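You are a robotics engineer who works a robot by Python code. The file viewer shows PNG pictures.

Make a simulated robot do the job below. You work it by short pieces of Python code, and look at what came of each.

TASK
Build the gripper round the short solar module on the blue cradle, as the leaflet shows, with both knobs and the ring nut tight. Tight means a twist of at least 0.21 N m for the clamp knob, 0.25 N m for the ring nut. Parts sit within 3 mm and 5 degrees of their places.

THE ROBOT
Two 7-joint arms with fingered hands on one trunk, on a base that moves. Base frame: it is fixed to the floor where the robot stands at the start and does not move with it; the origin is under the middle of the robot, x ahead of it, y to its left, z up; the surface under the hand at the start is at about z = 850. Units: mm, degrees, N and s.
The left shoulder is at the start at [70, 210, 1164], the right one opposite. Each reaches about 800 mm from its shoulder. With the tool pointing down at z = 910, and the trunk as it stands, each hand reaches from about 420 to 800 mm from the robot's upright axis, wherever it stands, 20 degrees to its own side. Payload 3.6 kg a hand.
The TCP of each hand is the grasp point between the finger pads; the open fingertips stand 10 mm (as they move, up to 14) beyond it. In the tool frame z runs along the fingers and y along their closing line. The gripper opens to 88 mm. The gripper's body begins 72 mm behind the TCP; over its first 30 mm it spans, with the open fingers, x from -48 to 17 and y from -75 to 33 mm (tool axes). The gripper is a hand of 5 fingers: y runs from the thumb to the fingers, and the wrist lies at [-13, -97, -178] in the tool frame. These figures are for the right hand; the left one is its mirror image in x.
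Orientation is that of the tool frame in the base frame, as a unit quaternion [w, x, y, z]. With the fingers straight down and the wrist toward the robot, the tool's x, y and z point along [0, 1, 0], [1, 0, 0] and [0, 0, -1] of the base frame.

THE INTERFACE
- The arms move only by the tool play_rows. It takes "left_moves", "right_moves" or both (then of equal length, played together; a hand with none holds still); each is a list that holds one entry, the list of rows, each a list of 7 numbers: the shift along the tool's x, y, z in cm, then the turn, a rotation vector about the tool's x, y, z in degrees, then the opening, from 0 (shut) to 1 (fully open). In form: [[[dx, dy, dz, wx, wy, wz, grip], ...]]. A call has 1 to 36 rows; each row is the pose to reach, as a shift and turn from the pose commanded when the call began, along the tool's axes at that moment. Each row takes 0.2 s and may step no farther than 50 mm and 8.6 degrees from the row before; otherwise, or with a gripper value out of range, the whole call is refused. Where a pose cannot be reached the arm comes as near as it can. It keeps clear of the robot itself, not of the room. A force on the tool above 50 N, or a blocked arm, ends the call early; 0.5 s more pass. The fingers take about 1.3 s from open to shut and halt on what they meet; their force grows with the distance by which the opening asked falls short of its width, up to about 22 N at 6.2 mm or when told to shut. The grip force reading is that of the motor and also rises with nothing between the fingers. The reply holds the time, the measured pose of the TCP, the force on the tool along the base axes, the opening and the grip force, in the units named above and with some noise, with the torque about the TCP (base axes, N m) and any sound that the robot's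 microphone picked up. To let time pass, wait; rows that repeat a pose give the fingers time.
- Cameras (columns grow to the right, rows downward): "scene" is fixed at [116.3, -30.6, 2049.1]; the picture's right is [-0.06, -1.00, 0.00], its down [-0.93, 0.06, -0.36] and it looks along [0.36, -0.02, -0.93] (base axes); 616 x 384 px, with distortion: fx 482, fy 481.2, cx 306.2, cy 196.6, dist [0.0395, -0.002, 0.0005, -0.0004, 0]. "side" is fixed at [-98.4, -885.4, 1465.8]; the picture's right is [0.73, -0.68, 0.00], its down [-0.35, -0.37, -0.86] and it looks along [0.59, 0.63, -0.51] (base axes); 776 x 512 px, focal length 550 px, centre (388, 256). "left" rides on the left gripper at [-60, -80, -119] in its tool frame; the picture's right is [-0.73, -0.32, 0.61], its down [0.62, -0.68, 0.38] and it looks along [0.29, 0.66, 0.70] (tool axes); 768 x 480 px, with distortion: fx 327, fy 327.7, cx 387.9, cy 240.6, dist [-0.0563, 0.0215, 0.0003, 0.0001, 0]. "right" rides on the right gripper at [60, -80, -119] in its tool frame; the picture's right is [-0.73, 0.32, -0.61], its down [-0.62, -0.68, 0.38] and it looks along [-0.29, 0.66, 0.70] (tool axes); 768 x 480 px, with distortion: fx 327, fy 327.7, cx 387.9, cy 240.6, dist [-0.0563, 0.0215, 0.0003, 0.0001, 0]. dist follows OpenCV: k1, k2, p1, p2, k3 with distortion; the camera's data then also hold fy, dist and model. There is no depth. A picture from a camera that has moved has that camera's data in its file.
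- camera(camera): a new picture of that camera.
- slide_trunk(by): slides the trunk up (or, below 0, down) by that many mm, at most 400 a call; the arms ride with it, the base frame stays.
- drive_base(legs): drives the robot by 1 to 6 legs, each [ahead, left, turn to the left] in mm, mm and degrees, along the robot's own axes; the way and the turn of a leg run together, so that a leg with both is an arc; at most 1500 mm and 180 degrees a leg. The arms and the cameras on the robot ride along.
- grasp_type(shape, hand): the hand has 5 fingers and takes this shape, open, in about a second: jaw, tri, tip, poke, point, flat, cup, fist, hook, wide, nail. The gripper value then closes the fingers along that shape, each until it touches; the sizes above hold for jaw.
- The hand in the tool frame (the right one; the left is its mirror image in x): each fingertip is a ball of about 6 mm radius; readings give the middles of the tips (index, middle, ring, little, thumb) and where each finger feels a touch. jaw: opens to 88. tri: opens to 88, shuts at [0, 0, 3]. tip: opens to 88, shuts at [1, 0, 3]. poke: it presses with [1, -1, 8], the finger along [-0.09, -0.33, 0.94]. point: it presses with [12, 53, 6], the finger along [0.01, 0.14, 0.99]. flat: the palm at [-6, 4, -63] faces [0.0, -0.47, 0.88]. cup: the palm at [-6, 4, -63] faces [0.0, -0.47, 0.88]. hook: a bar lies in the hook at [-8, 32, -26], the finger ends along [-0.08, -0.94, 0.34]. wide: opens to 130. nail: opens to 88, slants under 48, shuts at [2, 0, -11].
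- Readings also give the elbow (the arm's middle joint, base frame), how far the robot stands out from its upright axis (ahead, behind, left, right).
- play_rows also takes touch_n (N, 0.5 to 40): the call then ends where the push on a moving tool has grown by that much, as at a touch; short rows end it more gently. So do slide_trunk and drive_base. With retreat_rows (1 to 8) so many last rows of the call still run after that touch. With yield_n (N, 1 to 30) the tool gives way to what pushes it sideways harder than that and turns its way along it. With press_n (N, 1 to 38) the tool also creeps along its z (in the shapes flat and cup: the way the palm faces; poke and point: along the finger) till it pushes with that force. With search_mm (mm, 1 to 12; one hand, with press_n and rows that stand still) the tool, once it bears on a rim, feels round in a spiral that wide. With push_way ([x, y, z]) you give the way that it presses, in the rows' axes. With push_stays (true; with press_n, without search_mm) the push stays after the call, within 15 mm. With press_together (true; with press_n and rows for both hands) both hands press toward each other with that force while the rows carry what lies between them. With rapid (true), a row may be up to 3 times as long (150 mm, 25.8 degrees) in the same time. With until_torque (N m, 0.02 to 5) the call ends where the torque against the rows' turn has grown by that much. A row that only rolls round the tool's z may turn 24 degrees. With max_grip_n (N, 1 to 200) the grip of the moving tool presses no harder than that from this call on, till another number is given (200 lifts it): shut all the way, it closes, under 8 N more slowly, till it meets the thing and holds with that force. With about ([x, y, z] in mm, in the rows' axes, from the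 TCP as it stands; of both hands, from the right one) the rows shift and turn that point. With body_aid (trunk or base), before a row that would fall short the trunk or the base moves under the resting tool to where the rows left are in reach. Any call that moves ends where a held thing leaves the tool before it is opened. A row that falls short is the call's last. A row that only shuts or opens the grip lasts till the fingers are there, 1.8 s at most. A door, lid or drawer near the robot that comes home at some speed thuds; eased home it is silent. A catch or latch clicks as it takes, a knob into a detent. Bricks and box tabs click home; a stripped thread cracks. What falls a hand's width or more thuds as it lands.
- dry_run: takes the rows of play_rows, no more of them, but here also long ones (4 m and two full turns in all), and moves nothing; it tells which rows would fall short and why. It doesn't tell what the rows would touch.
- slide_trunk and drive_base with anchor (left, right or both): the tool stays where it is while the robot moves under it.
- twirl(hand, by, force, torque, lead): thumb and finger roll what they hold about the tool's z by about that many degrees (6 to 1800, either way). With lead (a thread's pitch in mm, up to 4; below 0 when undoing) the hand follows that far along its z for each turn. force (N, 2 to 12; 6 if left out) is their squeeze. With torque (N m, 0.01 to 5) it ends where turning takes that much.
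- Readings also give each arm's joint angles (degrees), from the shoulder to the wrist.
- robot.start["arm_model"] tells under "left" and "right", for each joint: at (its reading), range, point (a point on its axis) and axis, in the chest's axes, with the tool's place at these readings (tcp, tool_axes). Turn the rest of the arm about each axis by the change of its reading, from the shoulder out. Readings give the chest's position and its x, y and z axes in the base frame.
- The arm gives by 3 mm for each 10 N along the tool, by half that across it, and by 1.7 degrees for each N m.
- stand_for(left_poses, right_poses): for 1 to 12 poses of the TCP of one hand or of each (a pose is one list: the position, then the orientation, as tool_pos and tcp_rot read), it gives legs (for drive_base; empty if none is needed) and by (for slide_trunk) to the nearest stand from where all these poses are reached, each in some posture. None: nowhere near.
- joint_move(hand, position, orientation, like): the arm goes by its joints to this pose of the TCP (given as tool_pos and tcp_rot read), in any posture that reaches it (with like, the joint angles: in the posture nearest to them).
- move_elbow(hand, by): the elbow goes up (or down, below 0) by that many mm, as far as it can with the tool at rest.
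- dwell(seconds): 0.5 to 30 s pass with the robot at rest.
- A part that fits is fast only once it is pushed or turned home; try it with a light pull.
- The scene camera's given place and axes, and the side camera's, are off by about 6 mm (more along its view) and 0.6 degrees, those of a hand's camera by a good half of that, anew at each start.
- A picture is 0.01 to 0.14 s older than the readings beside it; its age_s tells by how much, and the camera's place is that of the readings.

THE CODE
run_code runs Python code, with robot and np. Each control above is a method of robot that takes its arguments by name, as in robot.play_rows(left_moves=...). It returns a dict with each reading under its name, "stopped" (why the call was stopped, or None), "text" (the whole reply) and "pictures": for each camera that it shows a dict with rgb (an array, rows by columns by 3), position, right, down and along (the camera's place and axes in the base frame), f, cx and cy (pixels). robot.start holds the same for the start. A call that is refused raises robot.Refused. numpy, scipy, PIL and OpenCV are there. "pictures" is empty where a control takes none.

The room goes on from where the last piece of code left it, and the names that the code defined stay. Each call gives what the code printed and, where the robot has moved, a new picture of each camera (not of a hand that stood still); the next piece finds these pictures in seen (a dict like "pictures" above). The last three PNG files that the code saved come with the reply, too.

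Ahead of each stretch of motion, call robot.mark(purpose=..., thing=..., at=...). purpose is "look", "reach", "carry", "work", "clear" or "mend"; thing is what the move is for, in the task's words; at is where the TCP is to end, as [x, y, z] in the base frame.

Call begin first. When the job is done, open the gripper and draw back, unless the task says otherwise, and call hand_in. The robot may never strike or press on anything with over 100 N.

Request:
begin()

```text
The code runs in /workdir/runs/start0.
clock: 0.0
left_tool_pos: [409.0, 44.0, 1245.9]
left_tcp_rot: [0.0, 0.707, 0.707, -0.001]
left_ft_force: [0.0, -1.2, 0.3]
left_wrist_torque: [-0.02, 0.03, -0.04]
left_width: 87.6
left_grasp_force: 0.1
left_shape: jaw
left_fingertips: [[-4.4, 48.5, 2.2], [9.0, 50.2, 2.8], [23.8, 49.6, 0.0], [35.2, 48.5, -15.5], [-0.4, -50.3, 0.9]]
left_joint angles: [149.5, 29.5, -103.8, 111.6, 107.4, -80.8, 78.5]
left_elbow: [216.9, 339.3, 1402.8]
right_tool_pos: [354.7, -340.5, 1269.4]
right_tcp_rot: [-0.001, 0.707, 0.707, 0.0]
right_ft_force: [-0.3, -0.8, -0.7]
right_wrist_torque: [0.01, -0.02, 0.01]
right_width: 87.6
right_grasp_force: 0.2
right_shape: jaw
right_fingertips: [[4.7, 48.6, 2.1], [-10.1, 50.5, 3.0], [-23.3, 49.6, -1.0], [-35.8, 48.9, -16.2], [0.3, -50.1, 1.4]]
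right_joint angles: [27.8, 121.1, 12.8, 115.8, 118.9, -78.9, 29.0]
right_elbow: [18.1, -470.3, 1319.0]
trunk travel left (down, up): [-700.0, 240.0]
robot x, y, heading: [1.6, -0.3, 0.1]
stands out: [472.0, 267.0, 400.0, 549.0]
chest position: [2.9, -0.1, 1164.3]
chest axes: [[1.0, 0.0, -0.0015], [0.0, 1.0, 0.0009], [0.0015, -0.0009, 1.0]]
at 0 s; pictures: scene, right, left, side
```

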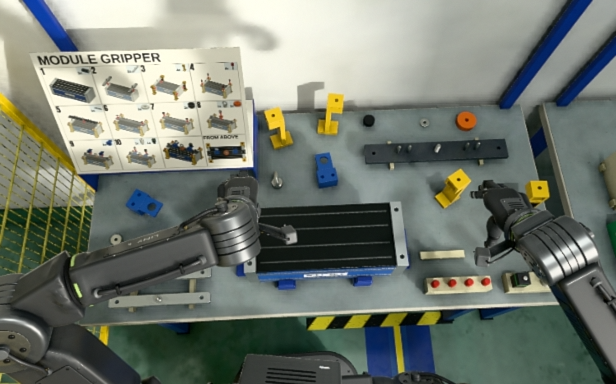

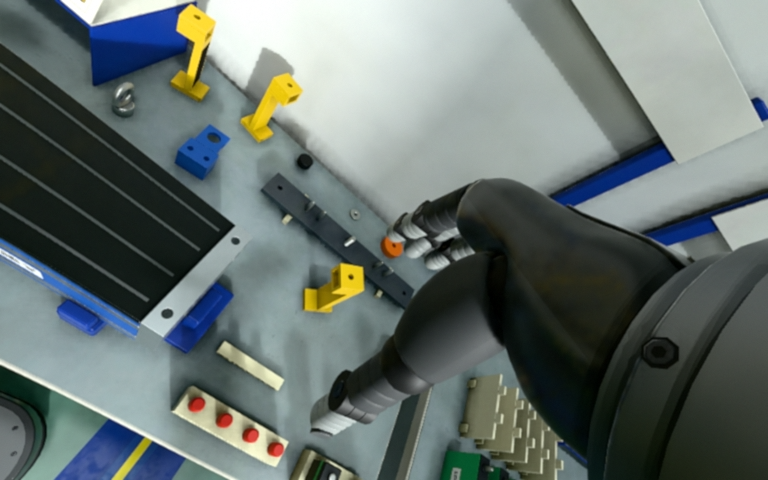

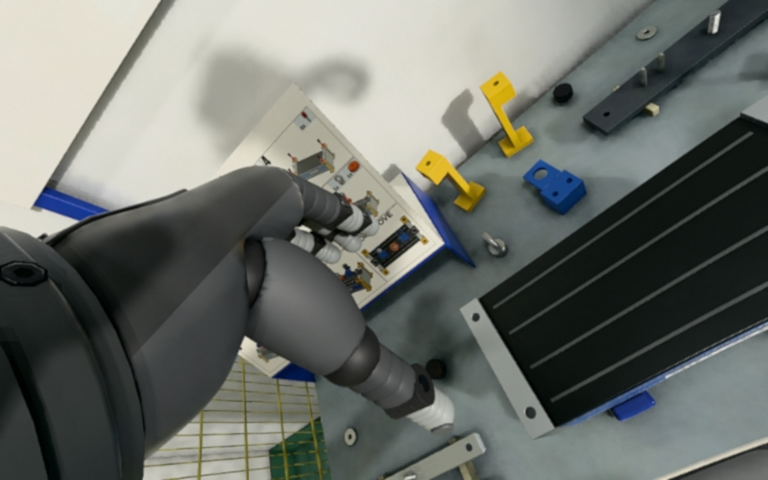

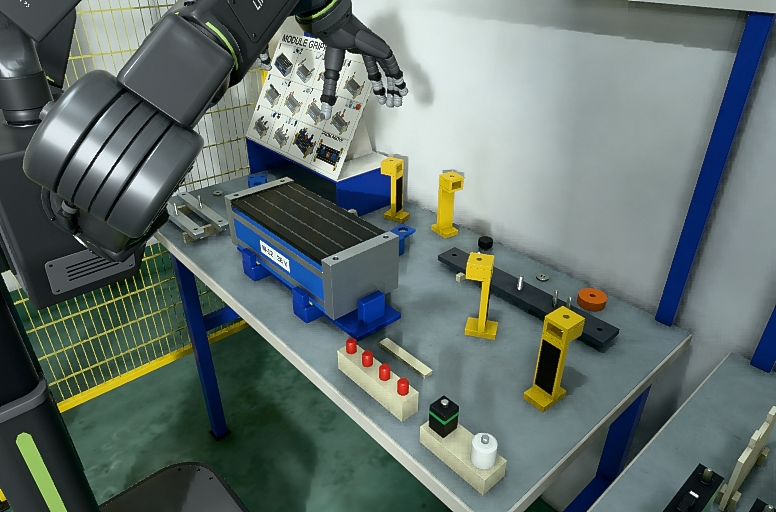

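```python
from PIL import Image
import cv2, os
print(os.getcwd())
P=robot.start['pictures']
for k,v in P.items():
    print(k,{a:(b if a!='rgb' else b.shape) for a,b in v.items()})
def crop(img,box,s,name):
    im=Image.fromarray(np.asarray(img).astype(np.uint8)).crop(box)
    im=im.resize((int(im.width*s),int(im.height*s)),Image.LANCZOS); im.save(name)
crop(P['scene']['rgb'],(20,40,260,180),6,'a.png')
crop(P['scene']['rgb'],(80,80,616,340),3,'b.png')
print(robot.start.keys())
print(robot.start['arm_model'])
```

```text
/workdir/runs/start0
scene {'position': array([ 116.3,  -30.6, 2049.1]), 'right': array([-0.0629, -0.998 ,  0.    ]), 'down': array([-0.9298,  0.0586, -0.3634]), 'along': array([ 0.3627, -0.0229, -0.9316]), 'f': 482.0, 'cx': 306.2, 'cy': 196.6, 'fy': 481.2, 'dist': array([ 0.0395, -0.002 ,  0.0005, -0.0004,  0.    ]), 'model': 'radial', 'age_s': 0.082, 'rgb': (384, 616, 3)}
right {'position': array([ 274.3, -279.6, 1389. ]), 'right': array([ 0.3238, -0.7271,  0.6053]), 'down': array([-0.6807, -0.6234, -0.3847]), 'along': array([ 0.6571, -0.2874, -0.6968]), 'f': 327.0, 'cx': 387.9, 'cy': 240.6, 'fy': 327.7, 'dist': array([-0.0563,  0.0215,  0.0003,  0.0001,  0.    ]), 'model': 'radial', 'age_s': 0.087, 'rgb': (480, 768, 3)}
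left {'position': array([ 330.7,  -15.2, 1366. ]), 'right': array([-0.3213, -0.7277, -0.6061]), 'down': array([-0.6826,  0.6216, -0.3845]), 'along': array([ 0.6564,  0.2902, -0.6963]), 'f': 327.0, 'cx': 387.9, 'cy': 240.6, 'fy': 327.7, 'dist': array([-0.0563,  0.0215,  0.0003,  0.0001,  0.    ]), 'model': 'radial', 'age_s': 0.09, 'rgb': (480, 768, 3)}
side {'position': array([ -98.4, -885.4, 1465.8]), 'right': array([ 0.7314, -0.682 ,  0.    ]), 'down': array([-0.3495, -0.3748, -0.8587]), 'along': array([ 0.5856,  0.6281, -0.5124]), 'f': 550.0, 'cx': 388.0, 'cy': 256.0, 'age_s': 0.091, 'rgb': (512, 776, 3)}
dict_keys(['stopped', 'text', 'clock', 'left_tool_pos', 'left_tcp_rot', 'left_ft_force', 'left_wrist_torque', 'left_width', 'left_grasp_force', 'left_shape', 'left_fingertips', 'left_joint angles', 'left_elbow', 'right_tool_pos', 'right_tcp_rot', 'right_ft_force', 'right_wrist_torque', 'right_width', 'right_grasp_force', 'right_shape', 'right_fingertips', 'right_joint angles', 'right_elbow', 'trunk travel left (down, up)', 'robot x, y, heading', 'stands out', 'chest position', 'chest axes', 'pictures', 'arm_model'])
{'left': {'at': [149.46, 29.46, -103.81, 111.62, 107.38, -80.82, 78.52], 'range': [[-66.0, 170.0], [-23.0, 147.0], [-147.0, 147.0], [2.0, 144.0], [-164.0, 164.0], [-81.0, 81.0], [-172.0, 172.0]], 'point': [[68.3, 143.5, 0.1], [68.3, 211.4, 0.0], [108.9, 256.7, 69.1], [216.7, 337.9, 238.6], [257.2, 252.0, 261.6], [307.4, 60.4, 260.5], [340.6, 60.3, 216.6]], 'axis': [[0.0, -1.0, 0.0009], [-0.862, 0.0005, 0.5069], [-0.4414, -0.4925, -0.7501], [0.7775, 0.2073, -0.5937], [-0.2538, 0.9672, 0.0054], [-0.7814, -0.2017, -0.5906], [-0.6033, 0.0023, 0.7975]], 'slides': [False, False, False, False, False, False, False], 'tcp': [404.6, 47.3, 82.9], 'tool_axes': [[-0.0008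, 1.0, -0.0034], [1.0, 0.0008, 0.0019], [0.0019, -0.0034, -1.0]]}, 'right': {'at': [27.84, 121.11, 12.84, 115.8, 118.85, -78.85, 28.99], 'range': [[-66.0, 170.0], [-23.0, 147.0], [-147.0, 147.0], [2.0, 144.0], [-164.0, 164.0], [-81.0, 81.0], [-172.0, 172.0]], 'point': [[68.3, -141.3, 0.4], [68.3, -209.2, 0.4], [46.0, -288.0, 42.5], [16.6, -468.4, 158.9], [94.6, -444.9, 212.7], [253.2, -350.6, 284.6], [286.4, -350.6, 240.8]], 'axis': [[0.0, -1.0, 0.0009], [-0.8835, -0.0004, -0.4684], [-0.242, -0.8558, 0.4573], [-0.5874, 0.5043, 0.633], [0.8006, 0.4763, 0.3634], [0.387, -0.8742, 0.2932], [0.6036, -0.0002, -0.7973]], 'slides': [False, False, False, False, False, False, False], 'tcp': [350.4, -338.1, 107.0], 'tool_axes': [[-0.0007, 1.0, -0.0008], [1.0, 0.0007, 0.0022], [0.0022, -0.0008, -1.0]]}}
at 0 s; pictures: a.png, b.png
```

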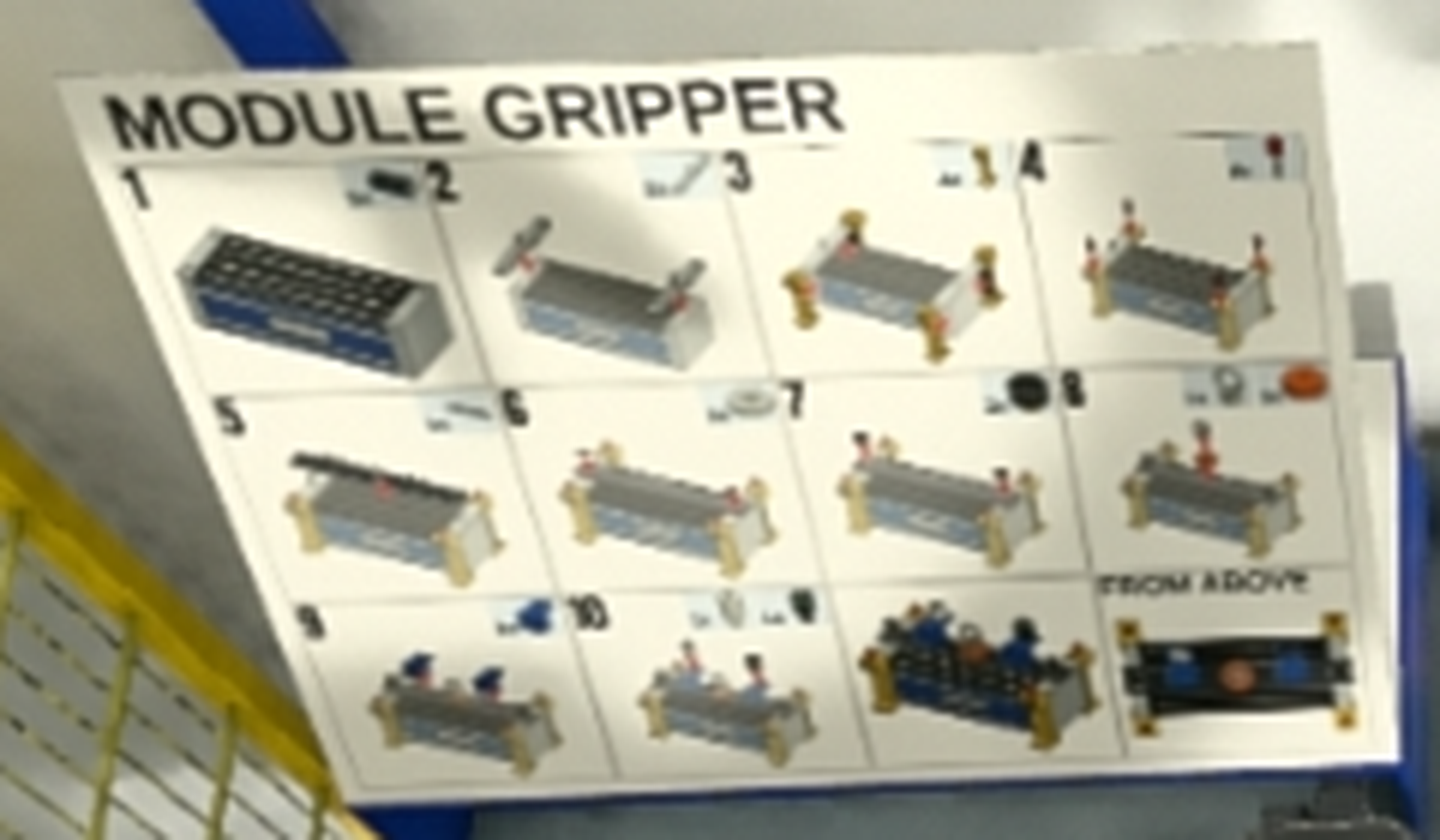

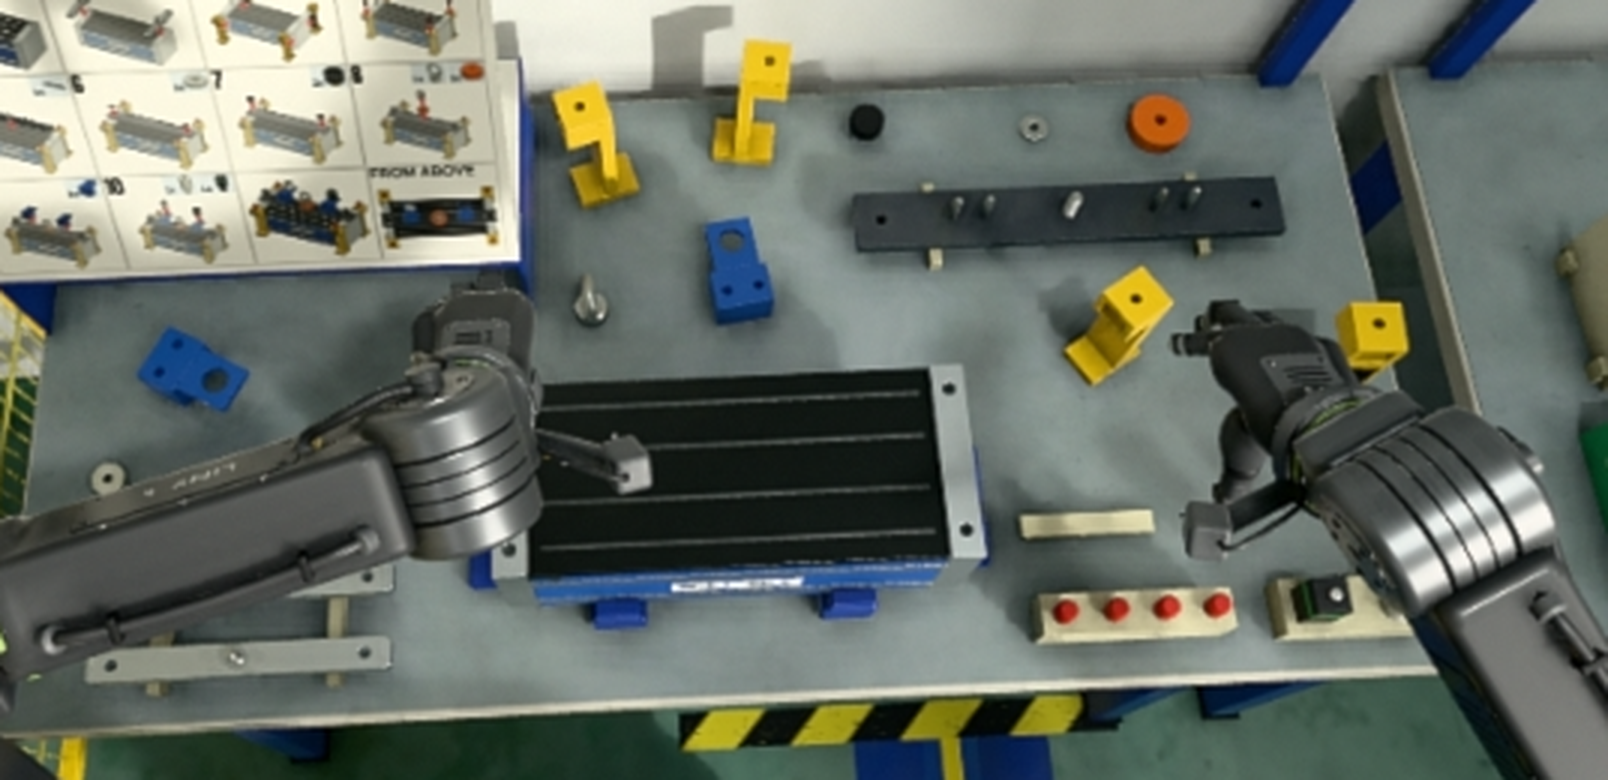

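```python
crop(P['side']['rgb'],(150,130,470,350),5,'a.png')
crop(P['side']['rgb'],(320,220,640,500),4.5,'b.png')
crop(P['left']['rgb'],(220,60,620,480),3,'c.png')
```

```text
at 0 s; pictures: a.png, b.png, c.png
```

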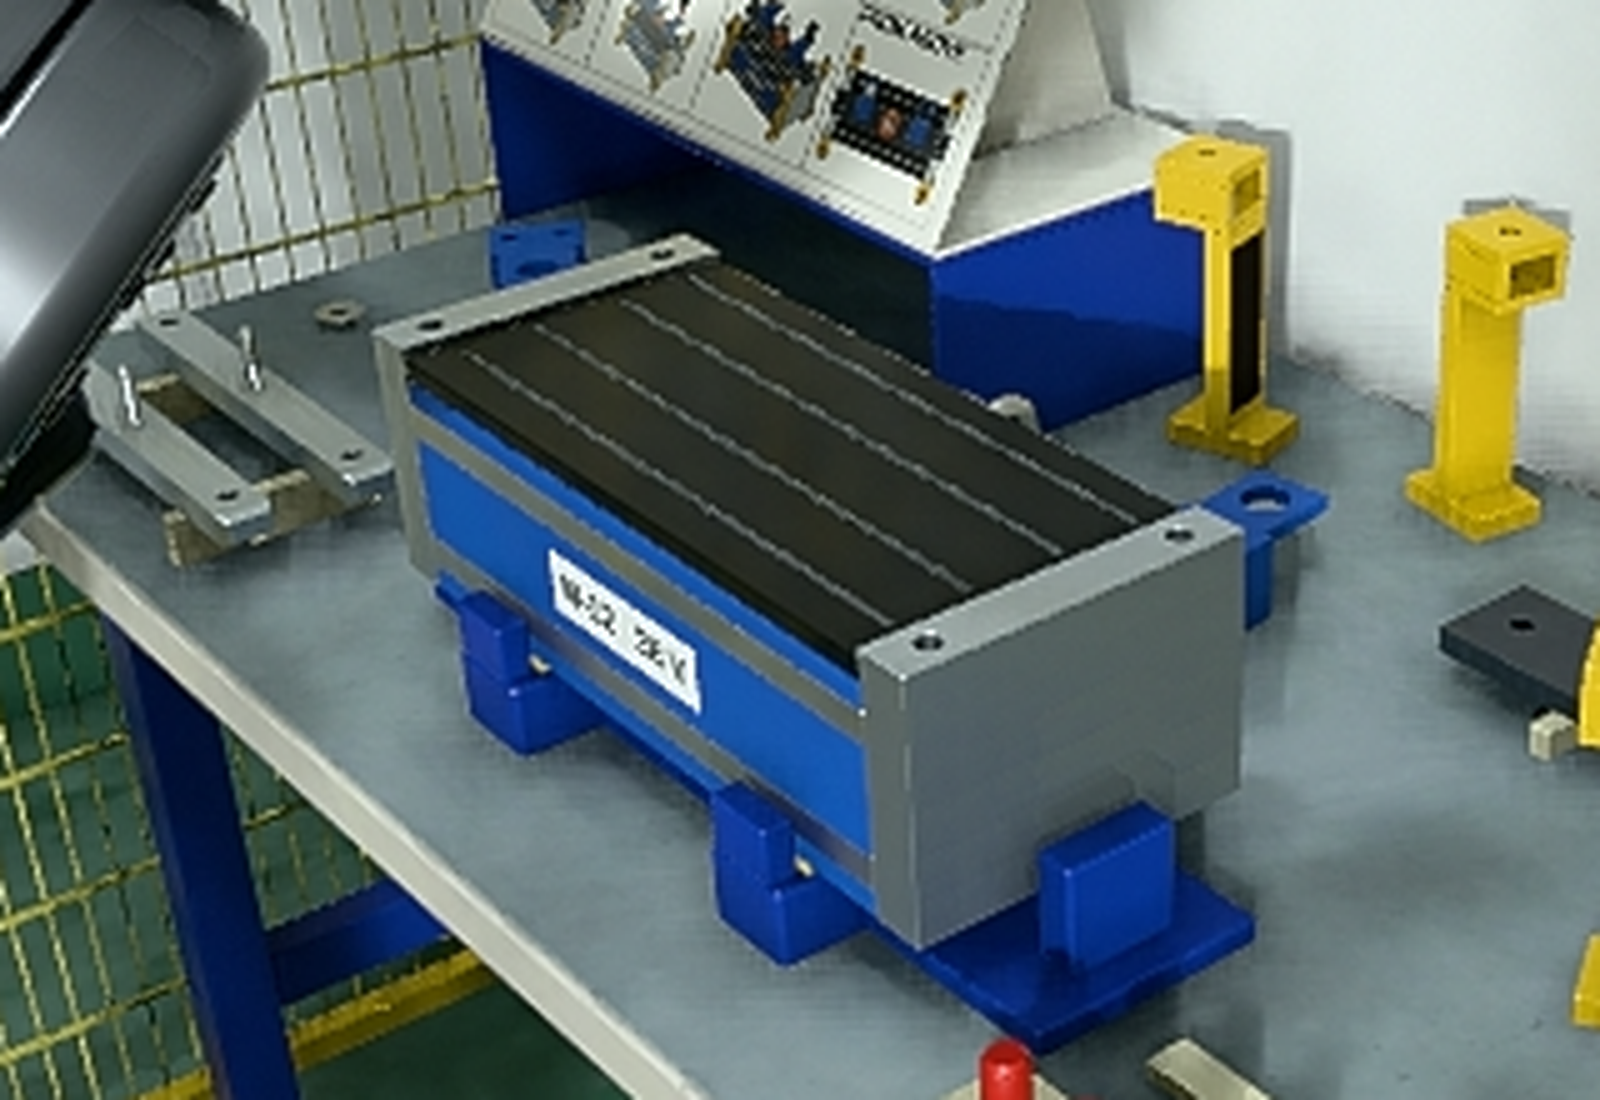

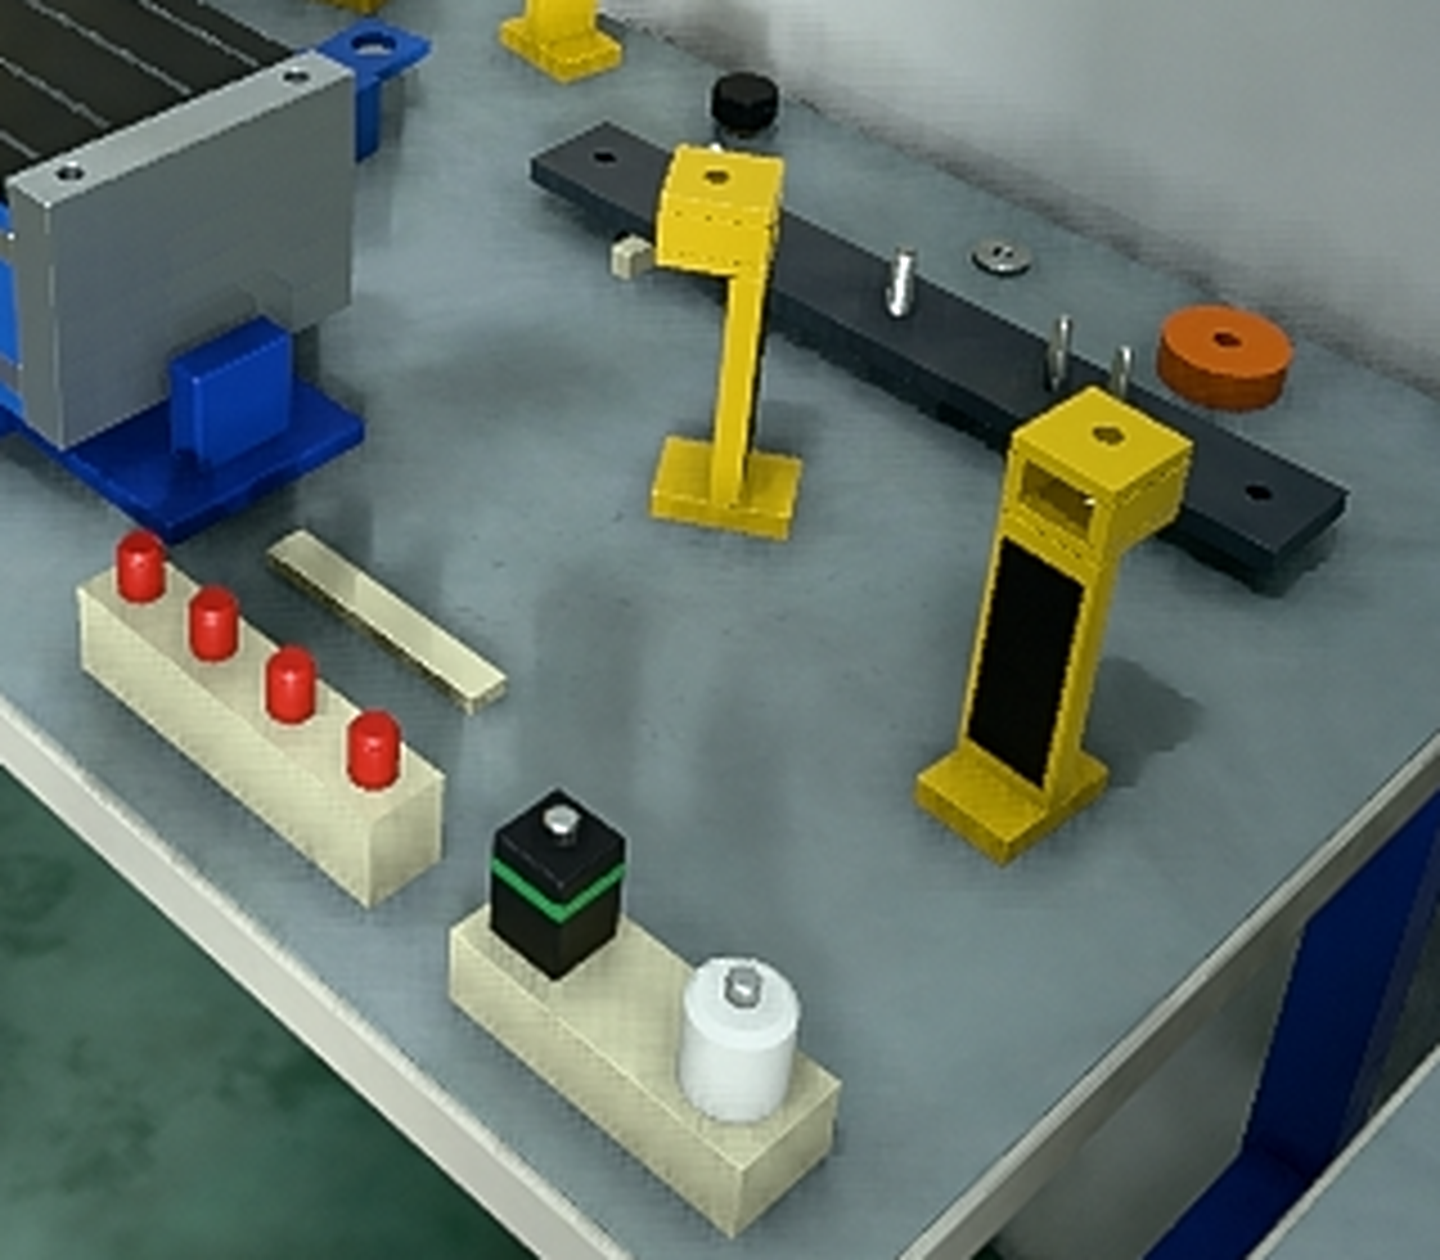

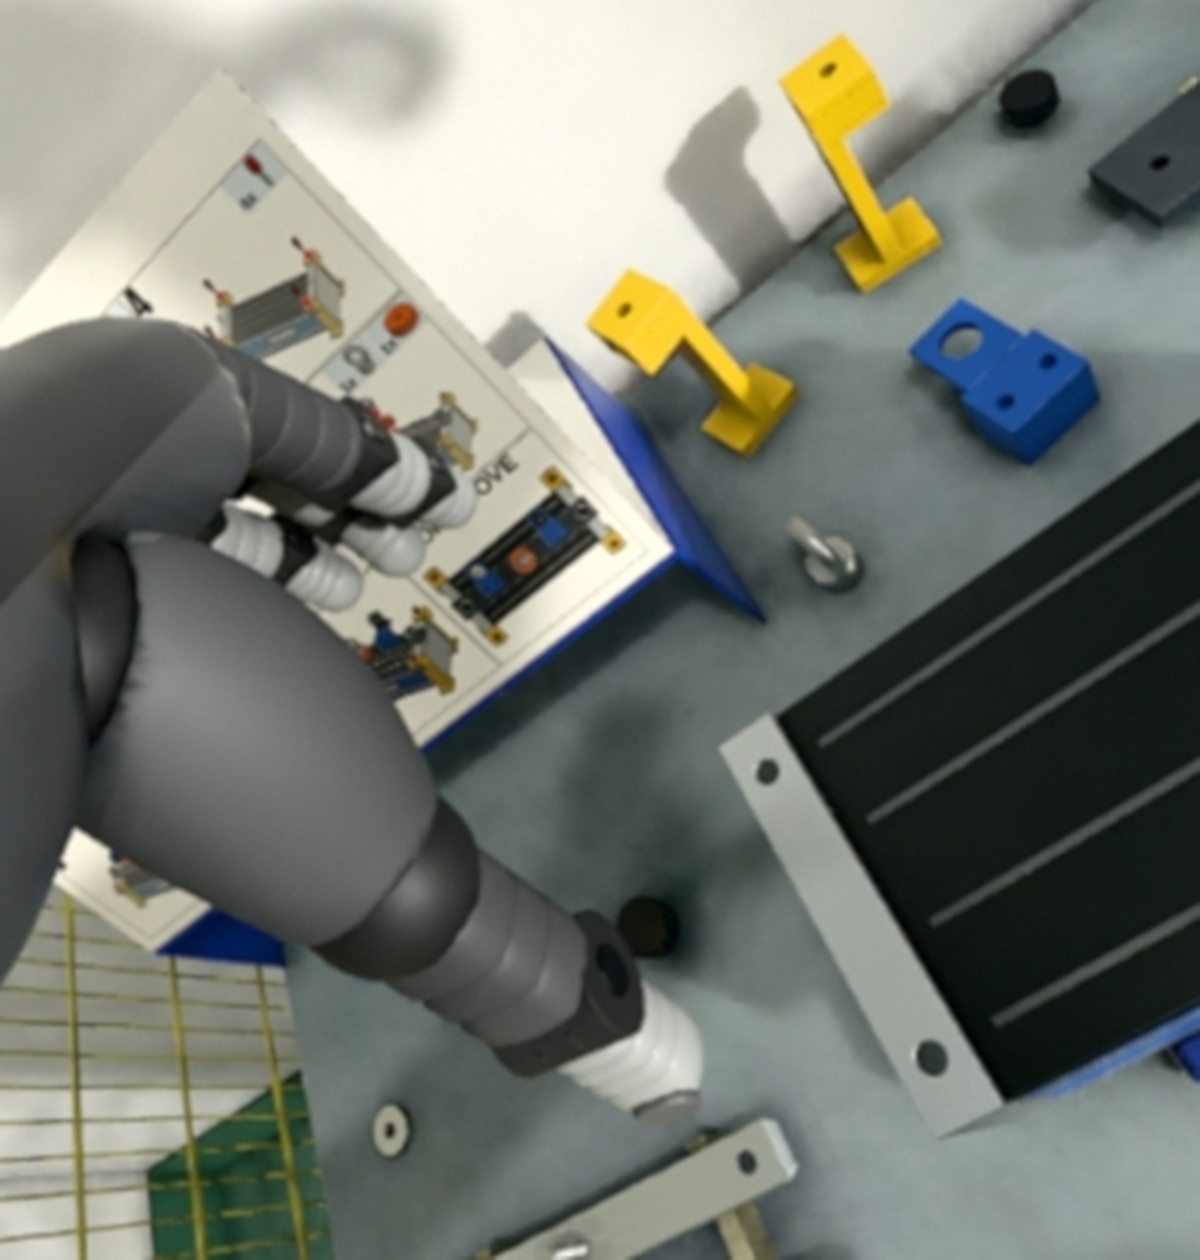

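```python
lib = r'''
import numpy as np, cv2, pickle
from PIL import Image, ImageDraw
from scipy.spatial.transform import Rotation as Rot
from scipy.optimize import least_squares
np.set_printoptions(precision=2,suppress=True,linewidth=160)
def camR(c):
    R=np.array([c['right'],c['down'],c['along']],float)
    u,s,vt=np.linalg.svd(R); return u@vt
def Kd(c):
    K=np.array([[c['f'],0,c['cx']],[0,c.get('fy',c['f']),c['cy']],[0,0,1.]])
    return K,np.array(c.get('dist',np.zeros(5)),float)
def proj(c,X):
    X=np.atleast_2d(np.array(X,float)); R=camR(c); K,d=Kd(c)
    Y=(X-c['position'])@R.T
    x=Y[:,0]/Y[:,2]; y=Y[:,1]/Y[:,2]; r2=x*x+y*y
    k=1+d[0]*r2+d[1]*r2*r2+d[4]*r2**3
    xd=x*k+2*d[2]*x*y+d[3]*(r2+2*x*x); yd=y*k+d[2]*(r2+2*y*y)+2*d[3]*x*y
    return np.c_[K[0,0]*xd+K[0,2],K[1,1]*yd+K[1,2]]
def ray(c,uv):
    K,d=Kd(c)
    p=cv2.undistortPointsIter(np.array(uv,float).reshape(-1,1,2),K,d,None,None,(cv2.TERM_CRITERIA_COUNT|cv2.TERM_CRITERIA_EPS,50,1e-9)).reshape(-1,2)
    v=np.c_[p,np.ones(len(p))]@camR(c)
    return v/np.linalg.norm(v,axis=1)[:,None]
def onz(c,uv,z):
    v=ray(c,uv); t=(z-c['position'][2])/v[:,2]
    r=c['position']+v*t[:,None]
    return r[0] if np.ndim(uv)==1 else r
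def tri(obs):
    A=np.zeros((3,3)); b=np.zeros(3)
    for c,uv in obs:
        v=ray(c,uv)[0]; M=np.eye(3)-np.outer(v,v); A+=M; b+=M@c['position']
    X=np.linalg.solve(A,b)
    r=least_squares(lambda X:np.concatenate([proj(c,X)[0]-uv for c,uv in obs]),X)
    return r.x,r.fun
def zoom(img,box,s,name=None,step=10,pts=None,gamma=1.0):
    if isinstance(img,dict): img=img['rgb']
    a=np.clip(np.asarray(img,float),0,255)
    if gamma!=1: a=255*(a/255)**gamma
    x0,y0,x1,y1=[int(round(b)) for b in box]
    im=Image.fromarray(a.astype(np.uint8)).crop((x0,y0,x1,y1))
    im=im.resize((int(im.width*s),int(im.height*s)),Image.BICUBIC)
    d=ImageDraw.Draw(im)
    if step:
        for x in range(-(-x0//step)*step,x1,step):
            X=(x-x0+.5)*s; d.line([X,0,X,7],fill=(255,0,255)); d.text((X+2,7),str(x),fill=(255,0,255))
            for y in range(-(-y0//step)*step,y1,step):
                Y=(y-y0+.5)*s; d.line([X-1,Y,X+1,Y],fill=(255,0,255)); d.line([X,Y-1,X,Y+1],fill=(255,0,255))
        for y in range(-(-y0//step)*step,y1,step):
            Y=(y-y0+.5)*s; d.line([0,Y,7,Y],fill=(255,0,255)); d.text((8,Y-5),str(y),fill=(255,0,255))
    if pts is not None:
        for p in np.atleast_2d(pts):
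            X=(p[0]-x0+.5)*s;Y=(p[1]-y0+.5)*s
            d.line([X-4,Y,X+4,Y],fill=(0,255,0)); d.line([X,Y-4,X,Y+4],fill=(0,255,0))
    if name: im.save(name)
    return im
def sample(c,X):
    sh=X.shape[:-1]
    uv=proj(c,X.reshape(-1,3)).reshape(*sh,2).astype(np.float32)
    return cv2.remap(np.asarray(c['rgb'],np.float32),uv[...,0],uv[...,1],cv2.INTER_CUBIC)
def ortho(c,z,xr,yr,s,name=None,step=10,pts=None,gamma=1.0):
    "top view of plane z; up is +x, left is +y; s px per mm"
    xs=xr[1]-(np.arange(int((xr[1]-xr[0])*s))+.5)/s; ys=yr[1]-(np.arange(int((yr[1]-yr[0])*s))+.5)/s
    X,Y=np.meshgrid(xs,ys,indexing='ij')
    a=np.clip(sample(c,np.stack([X,Y,np.full_like(X,z)],-1)),0,255)
    a=255*(a/255)**gamma
    im=Image.fromarray(a.astype(np.uint8)); d=ImageDraw.Draw(im)
    if step:
        for y in np.arange(np.ceil(yr[0]/step)*step,yr[1],step):
            U=(yr[1]-y)*s; d.text((U+2,1),'%d'%y,fill=(255,0,255)); d.line([U,0,U,8],fill=(255,0,255))
            for x in np.arange(np.ceil(xr[0]/step)*step,xr[1],step):
                V=(xr[1]-x)*s; d.line([U-1,V,U+1,V],fill=(255,0,255)); d.line([U,V-1,U,V+1],fill=(255,0,255))
        for x in np.arange(np.ceil(xr[0]/step)*step,xr[1],step):
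            V=(xr[1]-x)*s; d.text((1,V-5),'%d'%x,fill=(255,0,255))
    if pts is not None:
        for p in np.atleast_2d(pts):
            U=(yr[1]-p[1])*s;V=(xr[1]-p[0])*s
            d.line([U-5,V,U+5,V],fill=(0,255,0)); d.line([U,V-5,U,V+5],fill=(0,255,0))
    if name: im.save(name)
    return im
def tile(ims,name,cols=None):
    cols=cols or len(ims); rows=-(-len(ims)//cols)
    w=max(i.width for i in ims)+4;h=max(i.height for i in ims)+4
    T=Image.new('RGB',(w*cols,h*rows))
    for k,i in enumerate(ims): T.paste(i,((k%cols)*w,(k//cols)*h))
    T.save(name)
def q2R(q): return Rot.from_quat([q[1],q[2],q[3],q[0]]).as_matrix()
def R2q(R):
    q=Rot.from_matrix(R).as_quat(); return [float(q[3]),float(q[0]),float(q[1]),float(q[2])]
def rv(v): return Rot.from_rotvec(np.radians(v)).as_matrix()
R0=np.array([[0,1,0],[1,0,0],[0,0,-1.]])
def Rz(a): return rv([0,0,a])
'''
open('lib.py','w').write(lib); exec(lib)
def snap(cam,n=4):
    rs=[robot.camera(camera=cam) for i in range(n)]
    ps=[r['pictures'][cam] for r in rs]
    c=dict(ps[-1]); c['rgb']=np.mean([p['rgb'].astype(np.float32) for p in ps],0)
    for k in ('position','right','down','along'): c[k]=np.mean([p[k] for p in ps],0)
    c['cam']=cam
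    if cam in('left','right') and cam+'_tool_pos' in rs[0]:
        c['tp']=np.mean([r[cam+'_tool_pos'] for r in rs],0)
        c['tR']=Rot.from_matrix([q2R(r[cam+'_tcp_rot']) for r in rs]).mean().as_matrix()
    c['_ps']=[p['position'] for p in ps]
    return c
r=robot.camera(camera='left'); print(r.keys()); print(r['text'])
V={}
for k in ('scene','side','left','right'):
    V[k+'0']=snap(k,6); print(k,V[k+'0']['_ps'])
zoom(V['scene0'],(20,40,260,180),6,'a.png',step=0)
zoom(V['right0'],(40,0,440,300),4,'b.png',step=20)
```

```text
dict_keys(['stopped', 'text', 'taken', 'pictures'])
taken
scene [array([ 116.3,  -30.6, 2049.1]), array([ 116.3,  -30.6, 2049.1]), array([ 116.3,  -30.6, 2049.1]), array([ 116.3,  -30.6, 2049.1]), array([ 116.3,  -30.6, 2049.1]), array([ 116.3,  -30.6, 2049.1])]
side [array([ -98.4, -885.4, 1465.8]), array([ -98.4, -885.4, 1465.8]), array([ -98.4, -885.4, 1465.8]), array([ -98.4, -885.4, 1465.8]), array([ -98.4, -885.4, 1465.8]), array([ -98.4, -885.4, 1465.8])]
left [array([ 330.7,  -15.2, 1366. ]), array([ 330.7,  -15.2, 1366. ]), array([ 330.7,  -15.2, 1366. ]), array([ 330.7,  -15.2, 1366. ]), array([ 330.7,  -15.2, 1366. ]), array([ 330.7,  -15.2, 1366. ])]
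right [array([ 274.3, -279.6, 1389. ]), array([ 274.3, -279.6, 1389. ]), array([ 274.3, -279.6, 1389. ]), array([ 274.3, -279.6, 1389. ]), array([ 274.3, -279.6, 1389. ]), array([ 274.3, -279.6, 1389. ])]
at 0 s; pictures: a.png, b.png
```

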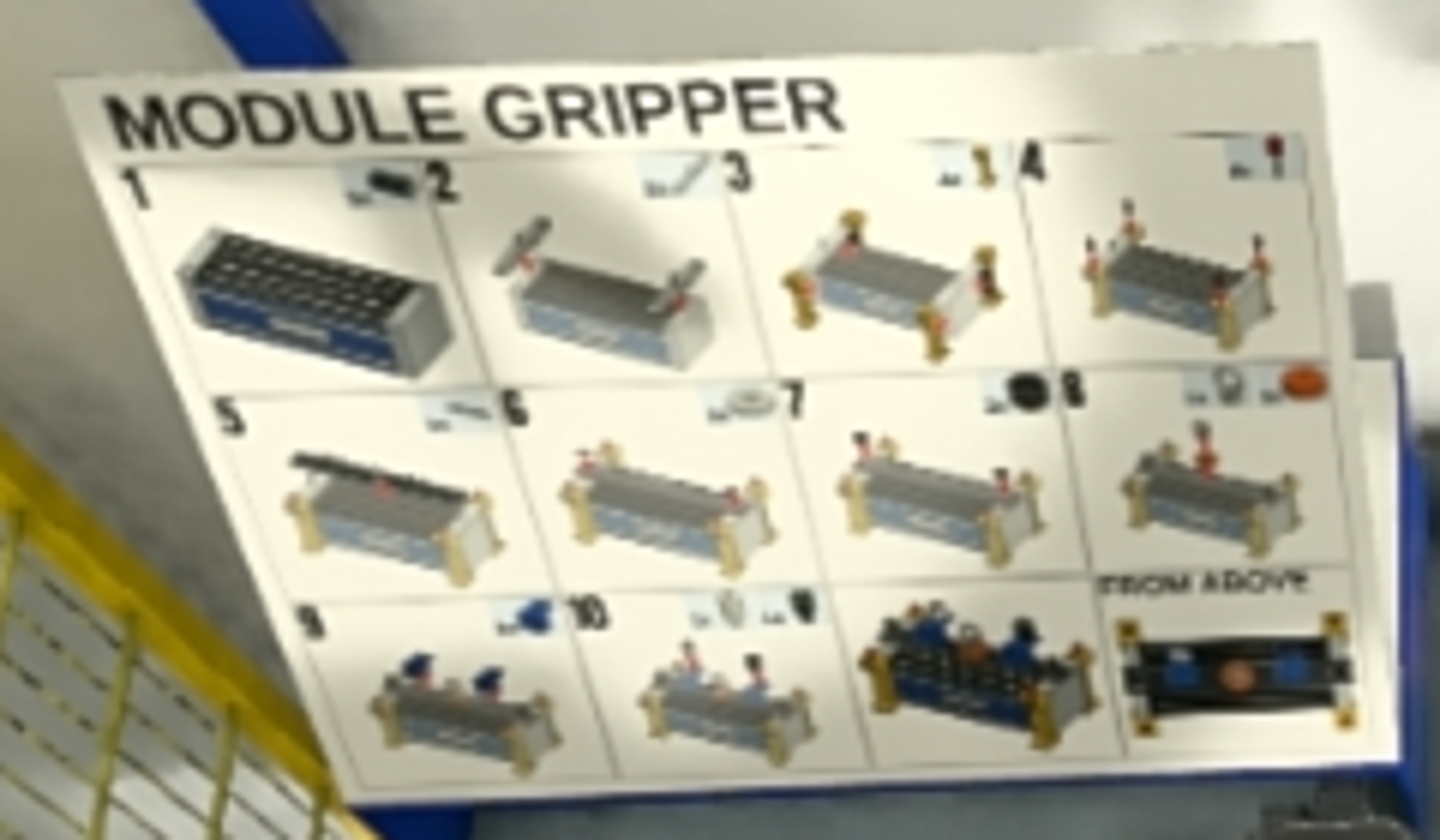

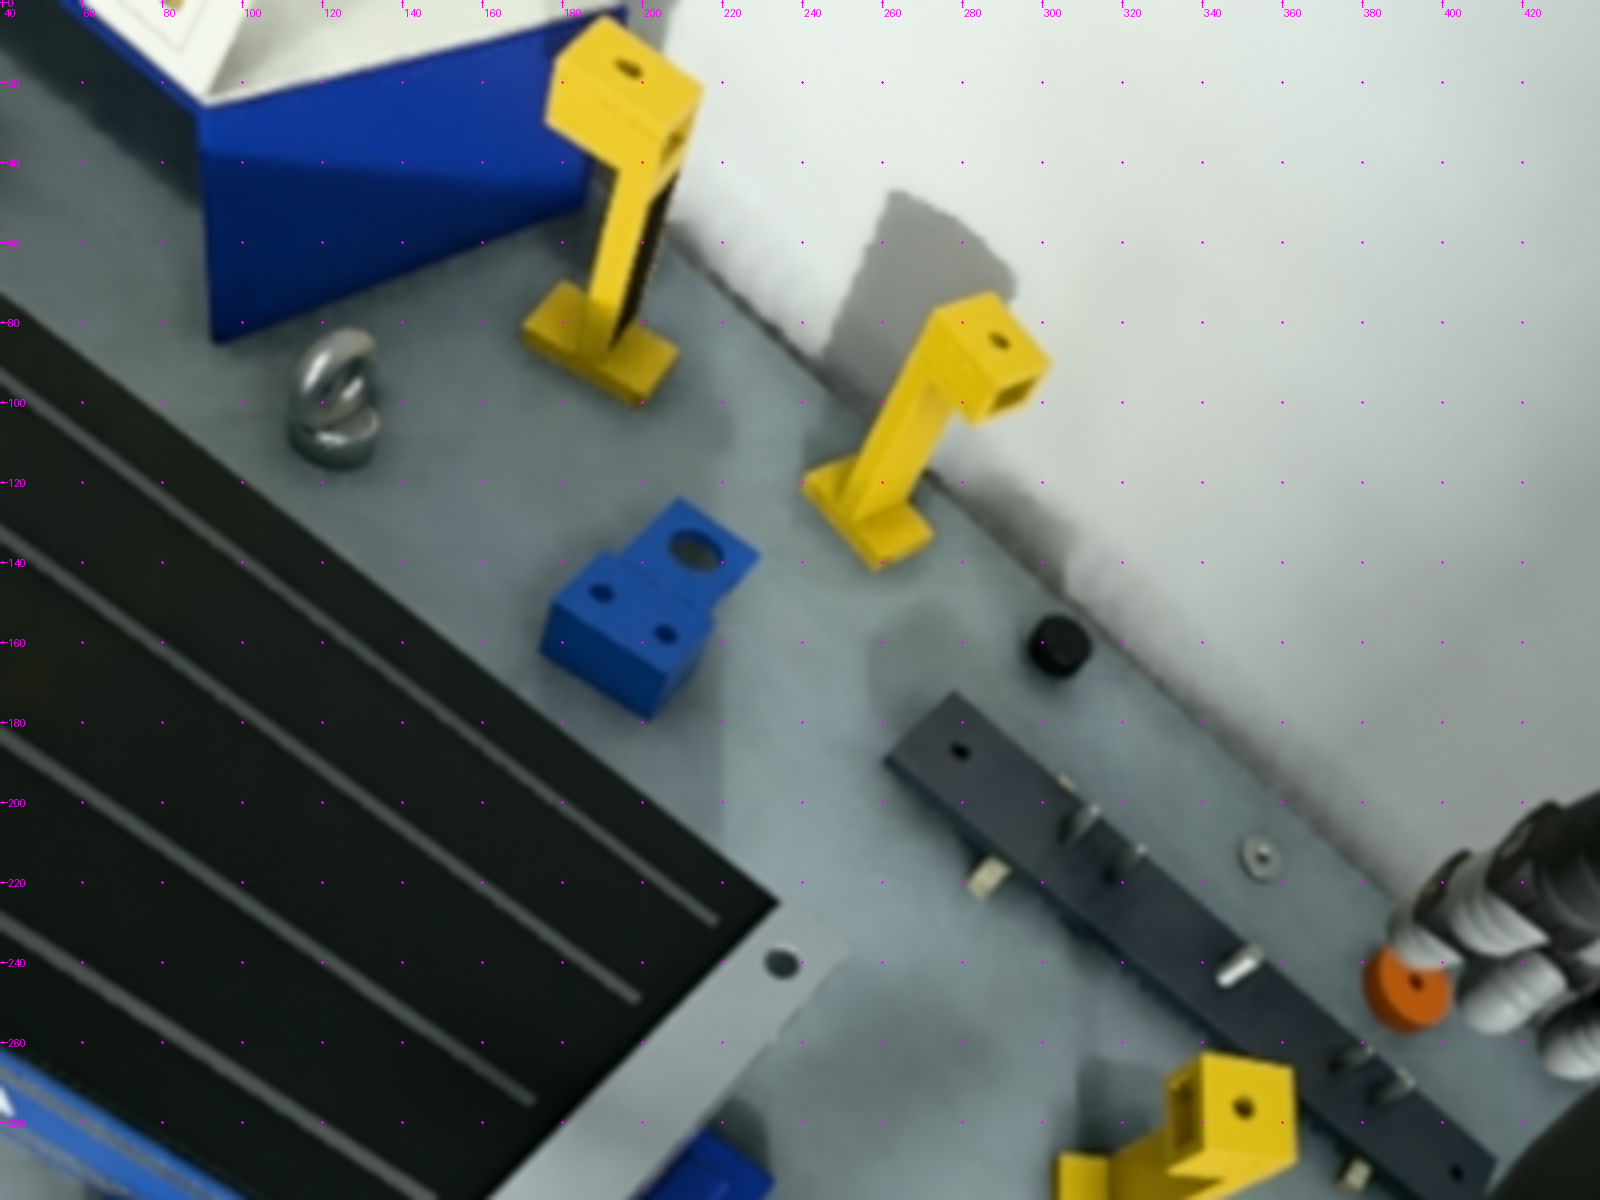

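```python
lib2=r'''
def blob(c,uv,r=3.0,dark=True,ch=None,it=4):
    g=np.asarray(c['rgb'],float); g=g.mean(2) if ch is None else g[...,ch]
    if not dark: g=-g
    u,v=uv
    for i in range(it):
        R=int(r+3); x0=int(round(u))-R;y0=int(round(v))-R
        p=cv2.getRectSubPix(g.astype(np.float32),(2*R+1,2*R+1),(float(x0+R),float(y0+R)))
        Y,X=np.mgrid[y0:y0+2*R+1,x0:x0+2*R+1]; d=np.hypot(X-u,Y-v)
        bg=np.median(p[(d>r-0.7)&(d<r+0.9)]); mn=p[d<=r].min()
        w=np.clip((bg-p)/(bg-mn+1e-6)-0.25,0,0.5)*np.clip(r+.5-d,0,1)
        if w.sum()<=0: break
        u=(w*X).sum()/w.sum(); v=(w*Y).sum()/w.sum()
    return np.array([u,v])
'''
open('lib.py','a').write(lib2); exec(lib2)
O={}
O['scene0']=dict(mRF=(395.5,208.8),mRN=(401.5,256.2),mLN=(249.5,262.8),J1=(272.8,114.8),J2=(335.8,99.8),J3=(457.8,178.8),J4=(538.8,187.2),bL=(372.8,152.5),bR=(497.8,147.2),orange=(466.2,119.5),wR=(423.8,121.8),wL=(115.5,238.8),k1a=(321.8,176.2),k1b=(332.2,174.5),cNL=(116.5,301.5),cNR=(200.8,296.8),cFR=(201.8,271.8))
O['side0']=dict(mRF=(385.1,236.3),mRN=(334.9,257.7),mLF=(281.5,180.3),mLN=(235.5,194.5),J1=(390.9,159.9),J2=(451.5,175.7),bL=(453.9,254.3),cNR=(194.9,228.5),cFR=(219.7,220.5),cFL=(183.1,193.9),wL=(216.9,192.1),J3=(478.6,258.6),J4=(565.7,316.2),bR=(599,328.8),orange=(592.2,295))
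O['left0']=dict(mLF=(474.8,316.5),mLN=(529.8,411.8),J1=(427.8,162.8),J2=(495.5,82.5),bL=(606.2,113.5),k1a=(554.8,193.2),k1b=(568.5,179.8),wL=(349.5,436.2),cFR=(468.5,446.8),wR=(646,33))
O['right0']=dict(mRF=(235,240.5),mRN=(167,314),J1=(196.5,16.5),J2=(289.3,84.7),J3=(350.3,276.3),bL=(279.5,187),bR=(403.5,292.5),orange=(393.5,245),wR=(354.5,214),k1a=(189.5,147.5),k1b=(206,158))
for v in O:
    for k,uv in O[v].items():
        r=3 if v in('scene0','side0') else 4.5
        if k[0]=='w': r=1.8
        if k[0]=='m' and v in('left0','right0'): r=6.5
        n=blob(V[v],uv,r); 
        if np.hypot(*(n-uv))>1: print(v,k,uv,n)
        O[v][k]=n
names=sorted({k for v in O for k in O[v]})
for k in names:
    obs=[(V[v],O[v][k]) for v in O if k in O[v]]
    if len(obs)>1:
        X,res=tri(obs); print(k,X,res)
```

```text
side0 mLF (281.5, 180.3) [281.59 179.25]
left0 wR (646, 33) [646.34  31.95]
J1 [748.87  14.85 996.05] [-0.63  0.79 -0.53 -1.18  1.11  2.56  2.84 -0.92]
J2 [ 782.88 -147.34  995.87] [-0.49  0.76  0.34 -1.49  1.35  2.73  2.86 -1.03]
J3 [ 545.16 -415.83  992.12] [-1.55  1.88 -0.39  0.67  2.04 -0.74]
J4 [ 512.52 -601.09  994.61] [-0.78  1.36  0.83 -0.48]
bL [ 688.66 -246.93  873.04] [-0.66  0.5   0.29 -1.03  1.19  2.74  3.04 -1.14]
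bR [ 681.65 -584.63  869.25] [-1.55  1.67  0.09  0.39  1.97 -0.69]
cFR [390.29 207.06 885.26] [-0.09  0.19  0.36 -0.09  0.01  0.09]
cNR [328.04 206.9  886.38] [ 0.11 -0.41 -0.37  0.13]
k1a [ 618.   -101.97  893.63] [-0.57  0.86  1.4   2.25  2.52 -2.16]
k1b [ 621.14 -129.73  894.55] [-0.5   0.87  1.32  2.2   2.53 -2.14]
mLF [ 487.78   77.2  1000.76] [ 0.82 -0.35  0.08  0.47]
mLN [376.89  79.12 997.69] [ 0.13 -0.56  0.52  0.03  0.01  0.45]
mRF [ 477.29 -258.16  996.8 ] [-1.27  1.84 -1.04  0.42  1.76 -0.57]
mRN [ 365.68 -256.17  998.21] [-1.35  1.79 -1.37 -0.04  1.53 -0.3 ]
orange [ 778.38 -518.69  860.94] [-1.34  1.5   0.11  0.39  1.78 -0.67]
wL [498.31 437.13 850.  ] [-0.58 -0.38 -0.17 -0.51  0.85  0.01]
wR [ 786.42 -404.68  852.87] [-0.88  0.35  1.4   1.94  3.05 -1.97]
at 0 s; pictures: none, as the robot has not moved
```

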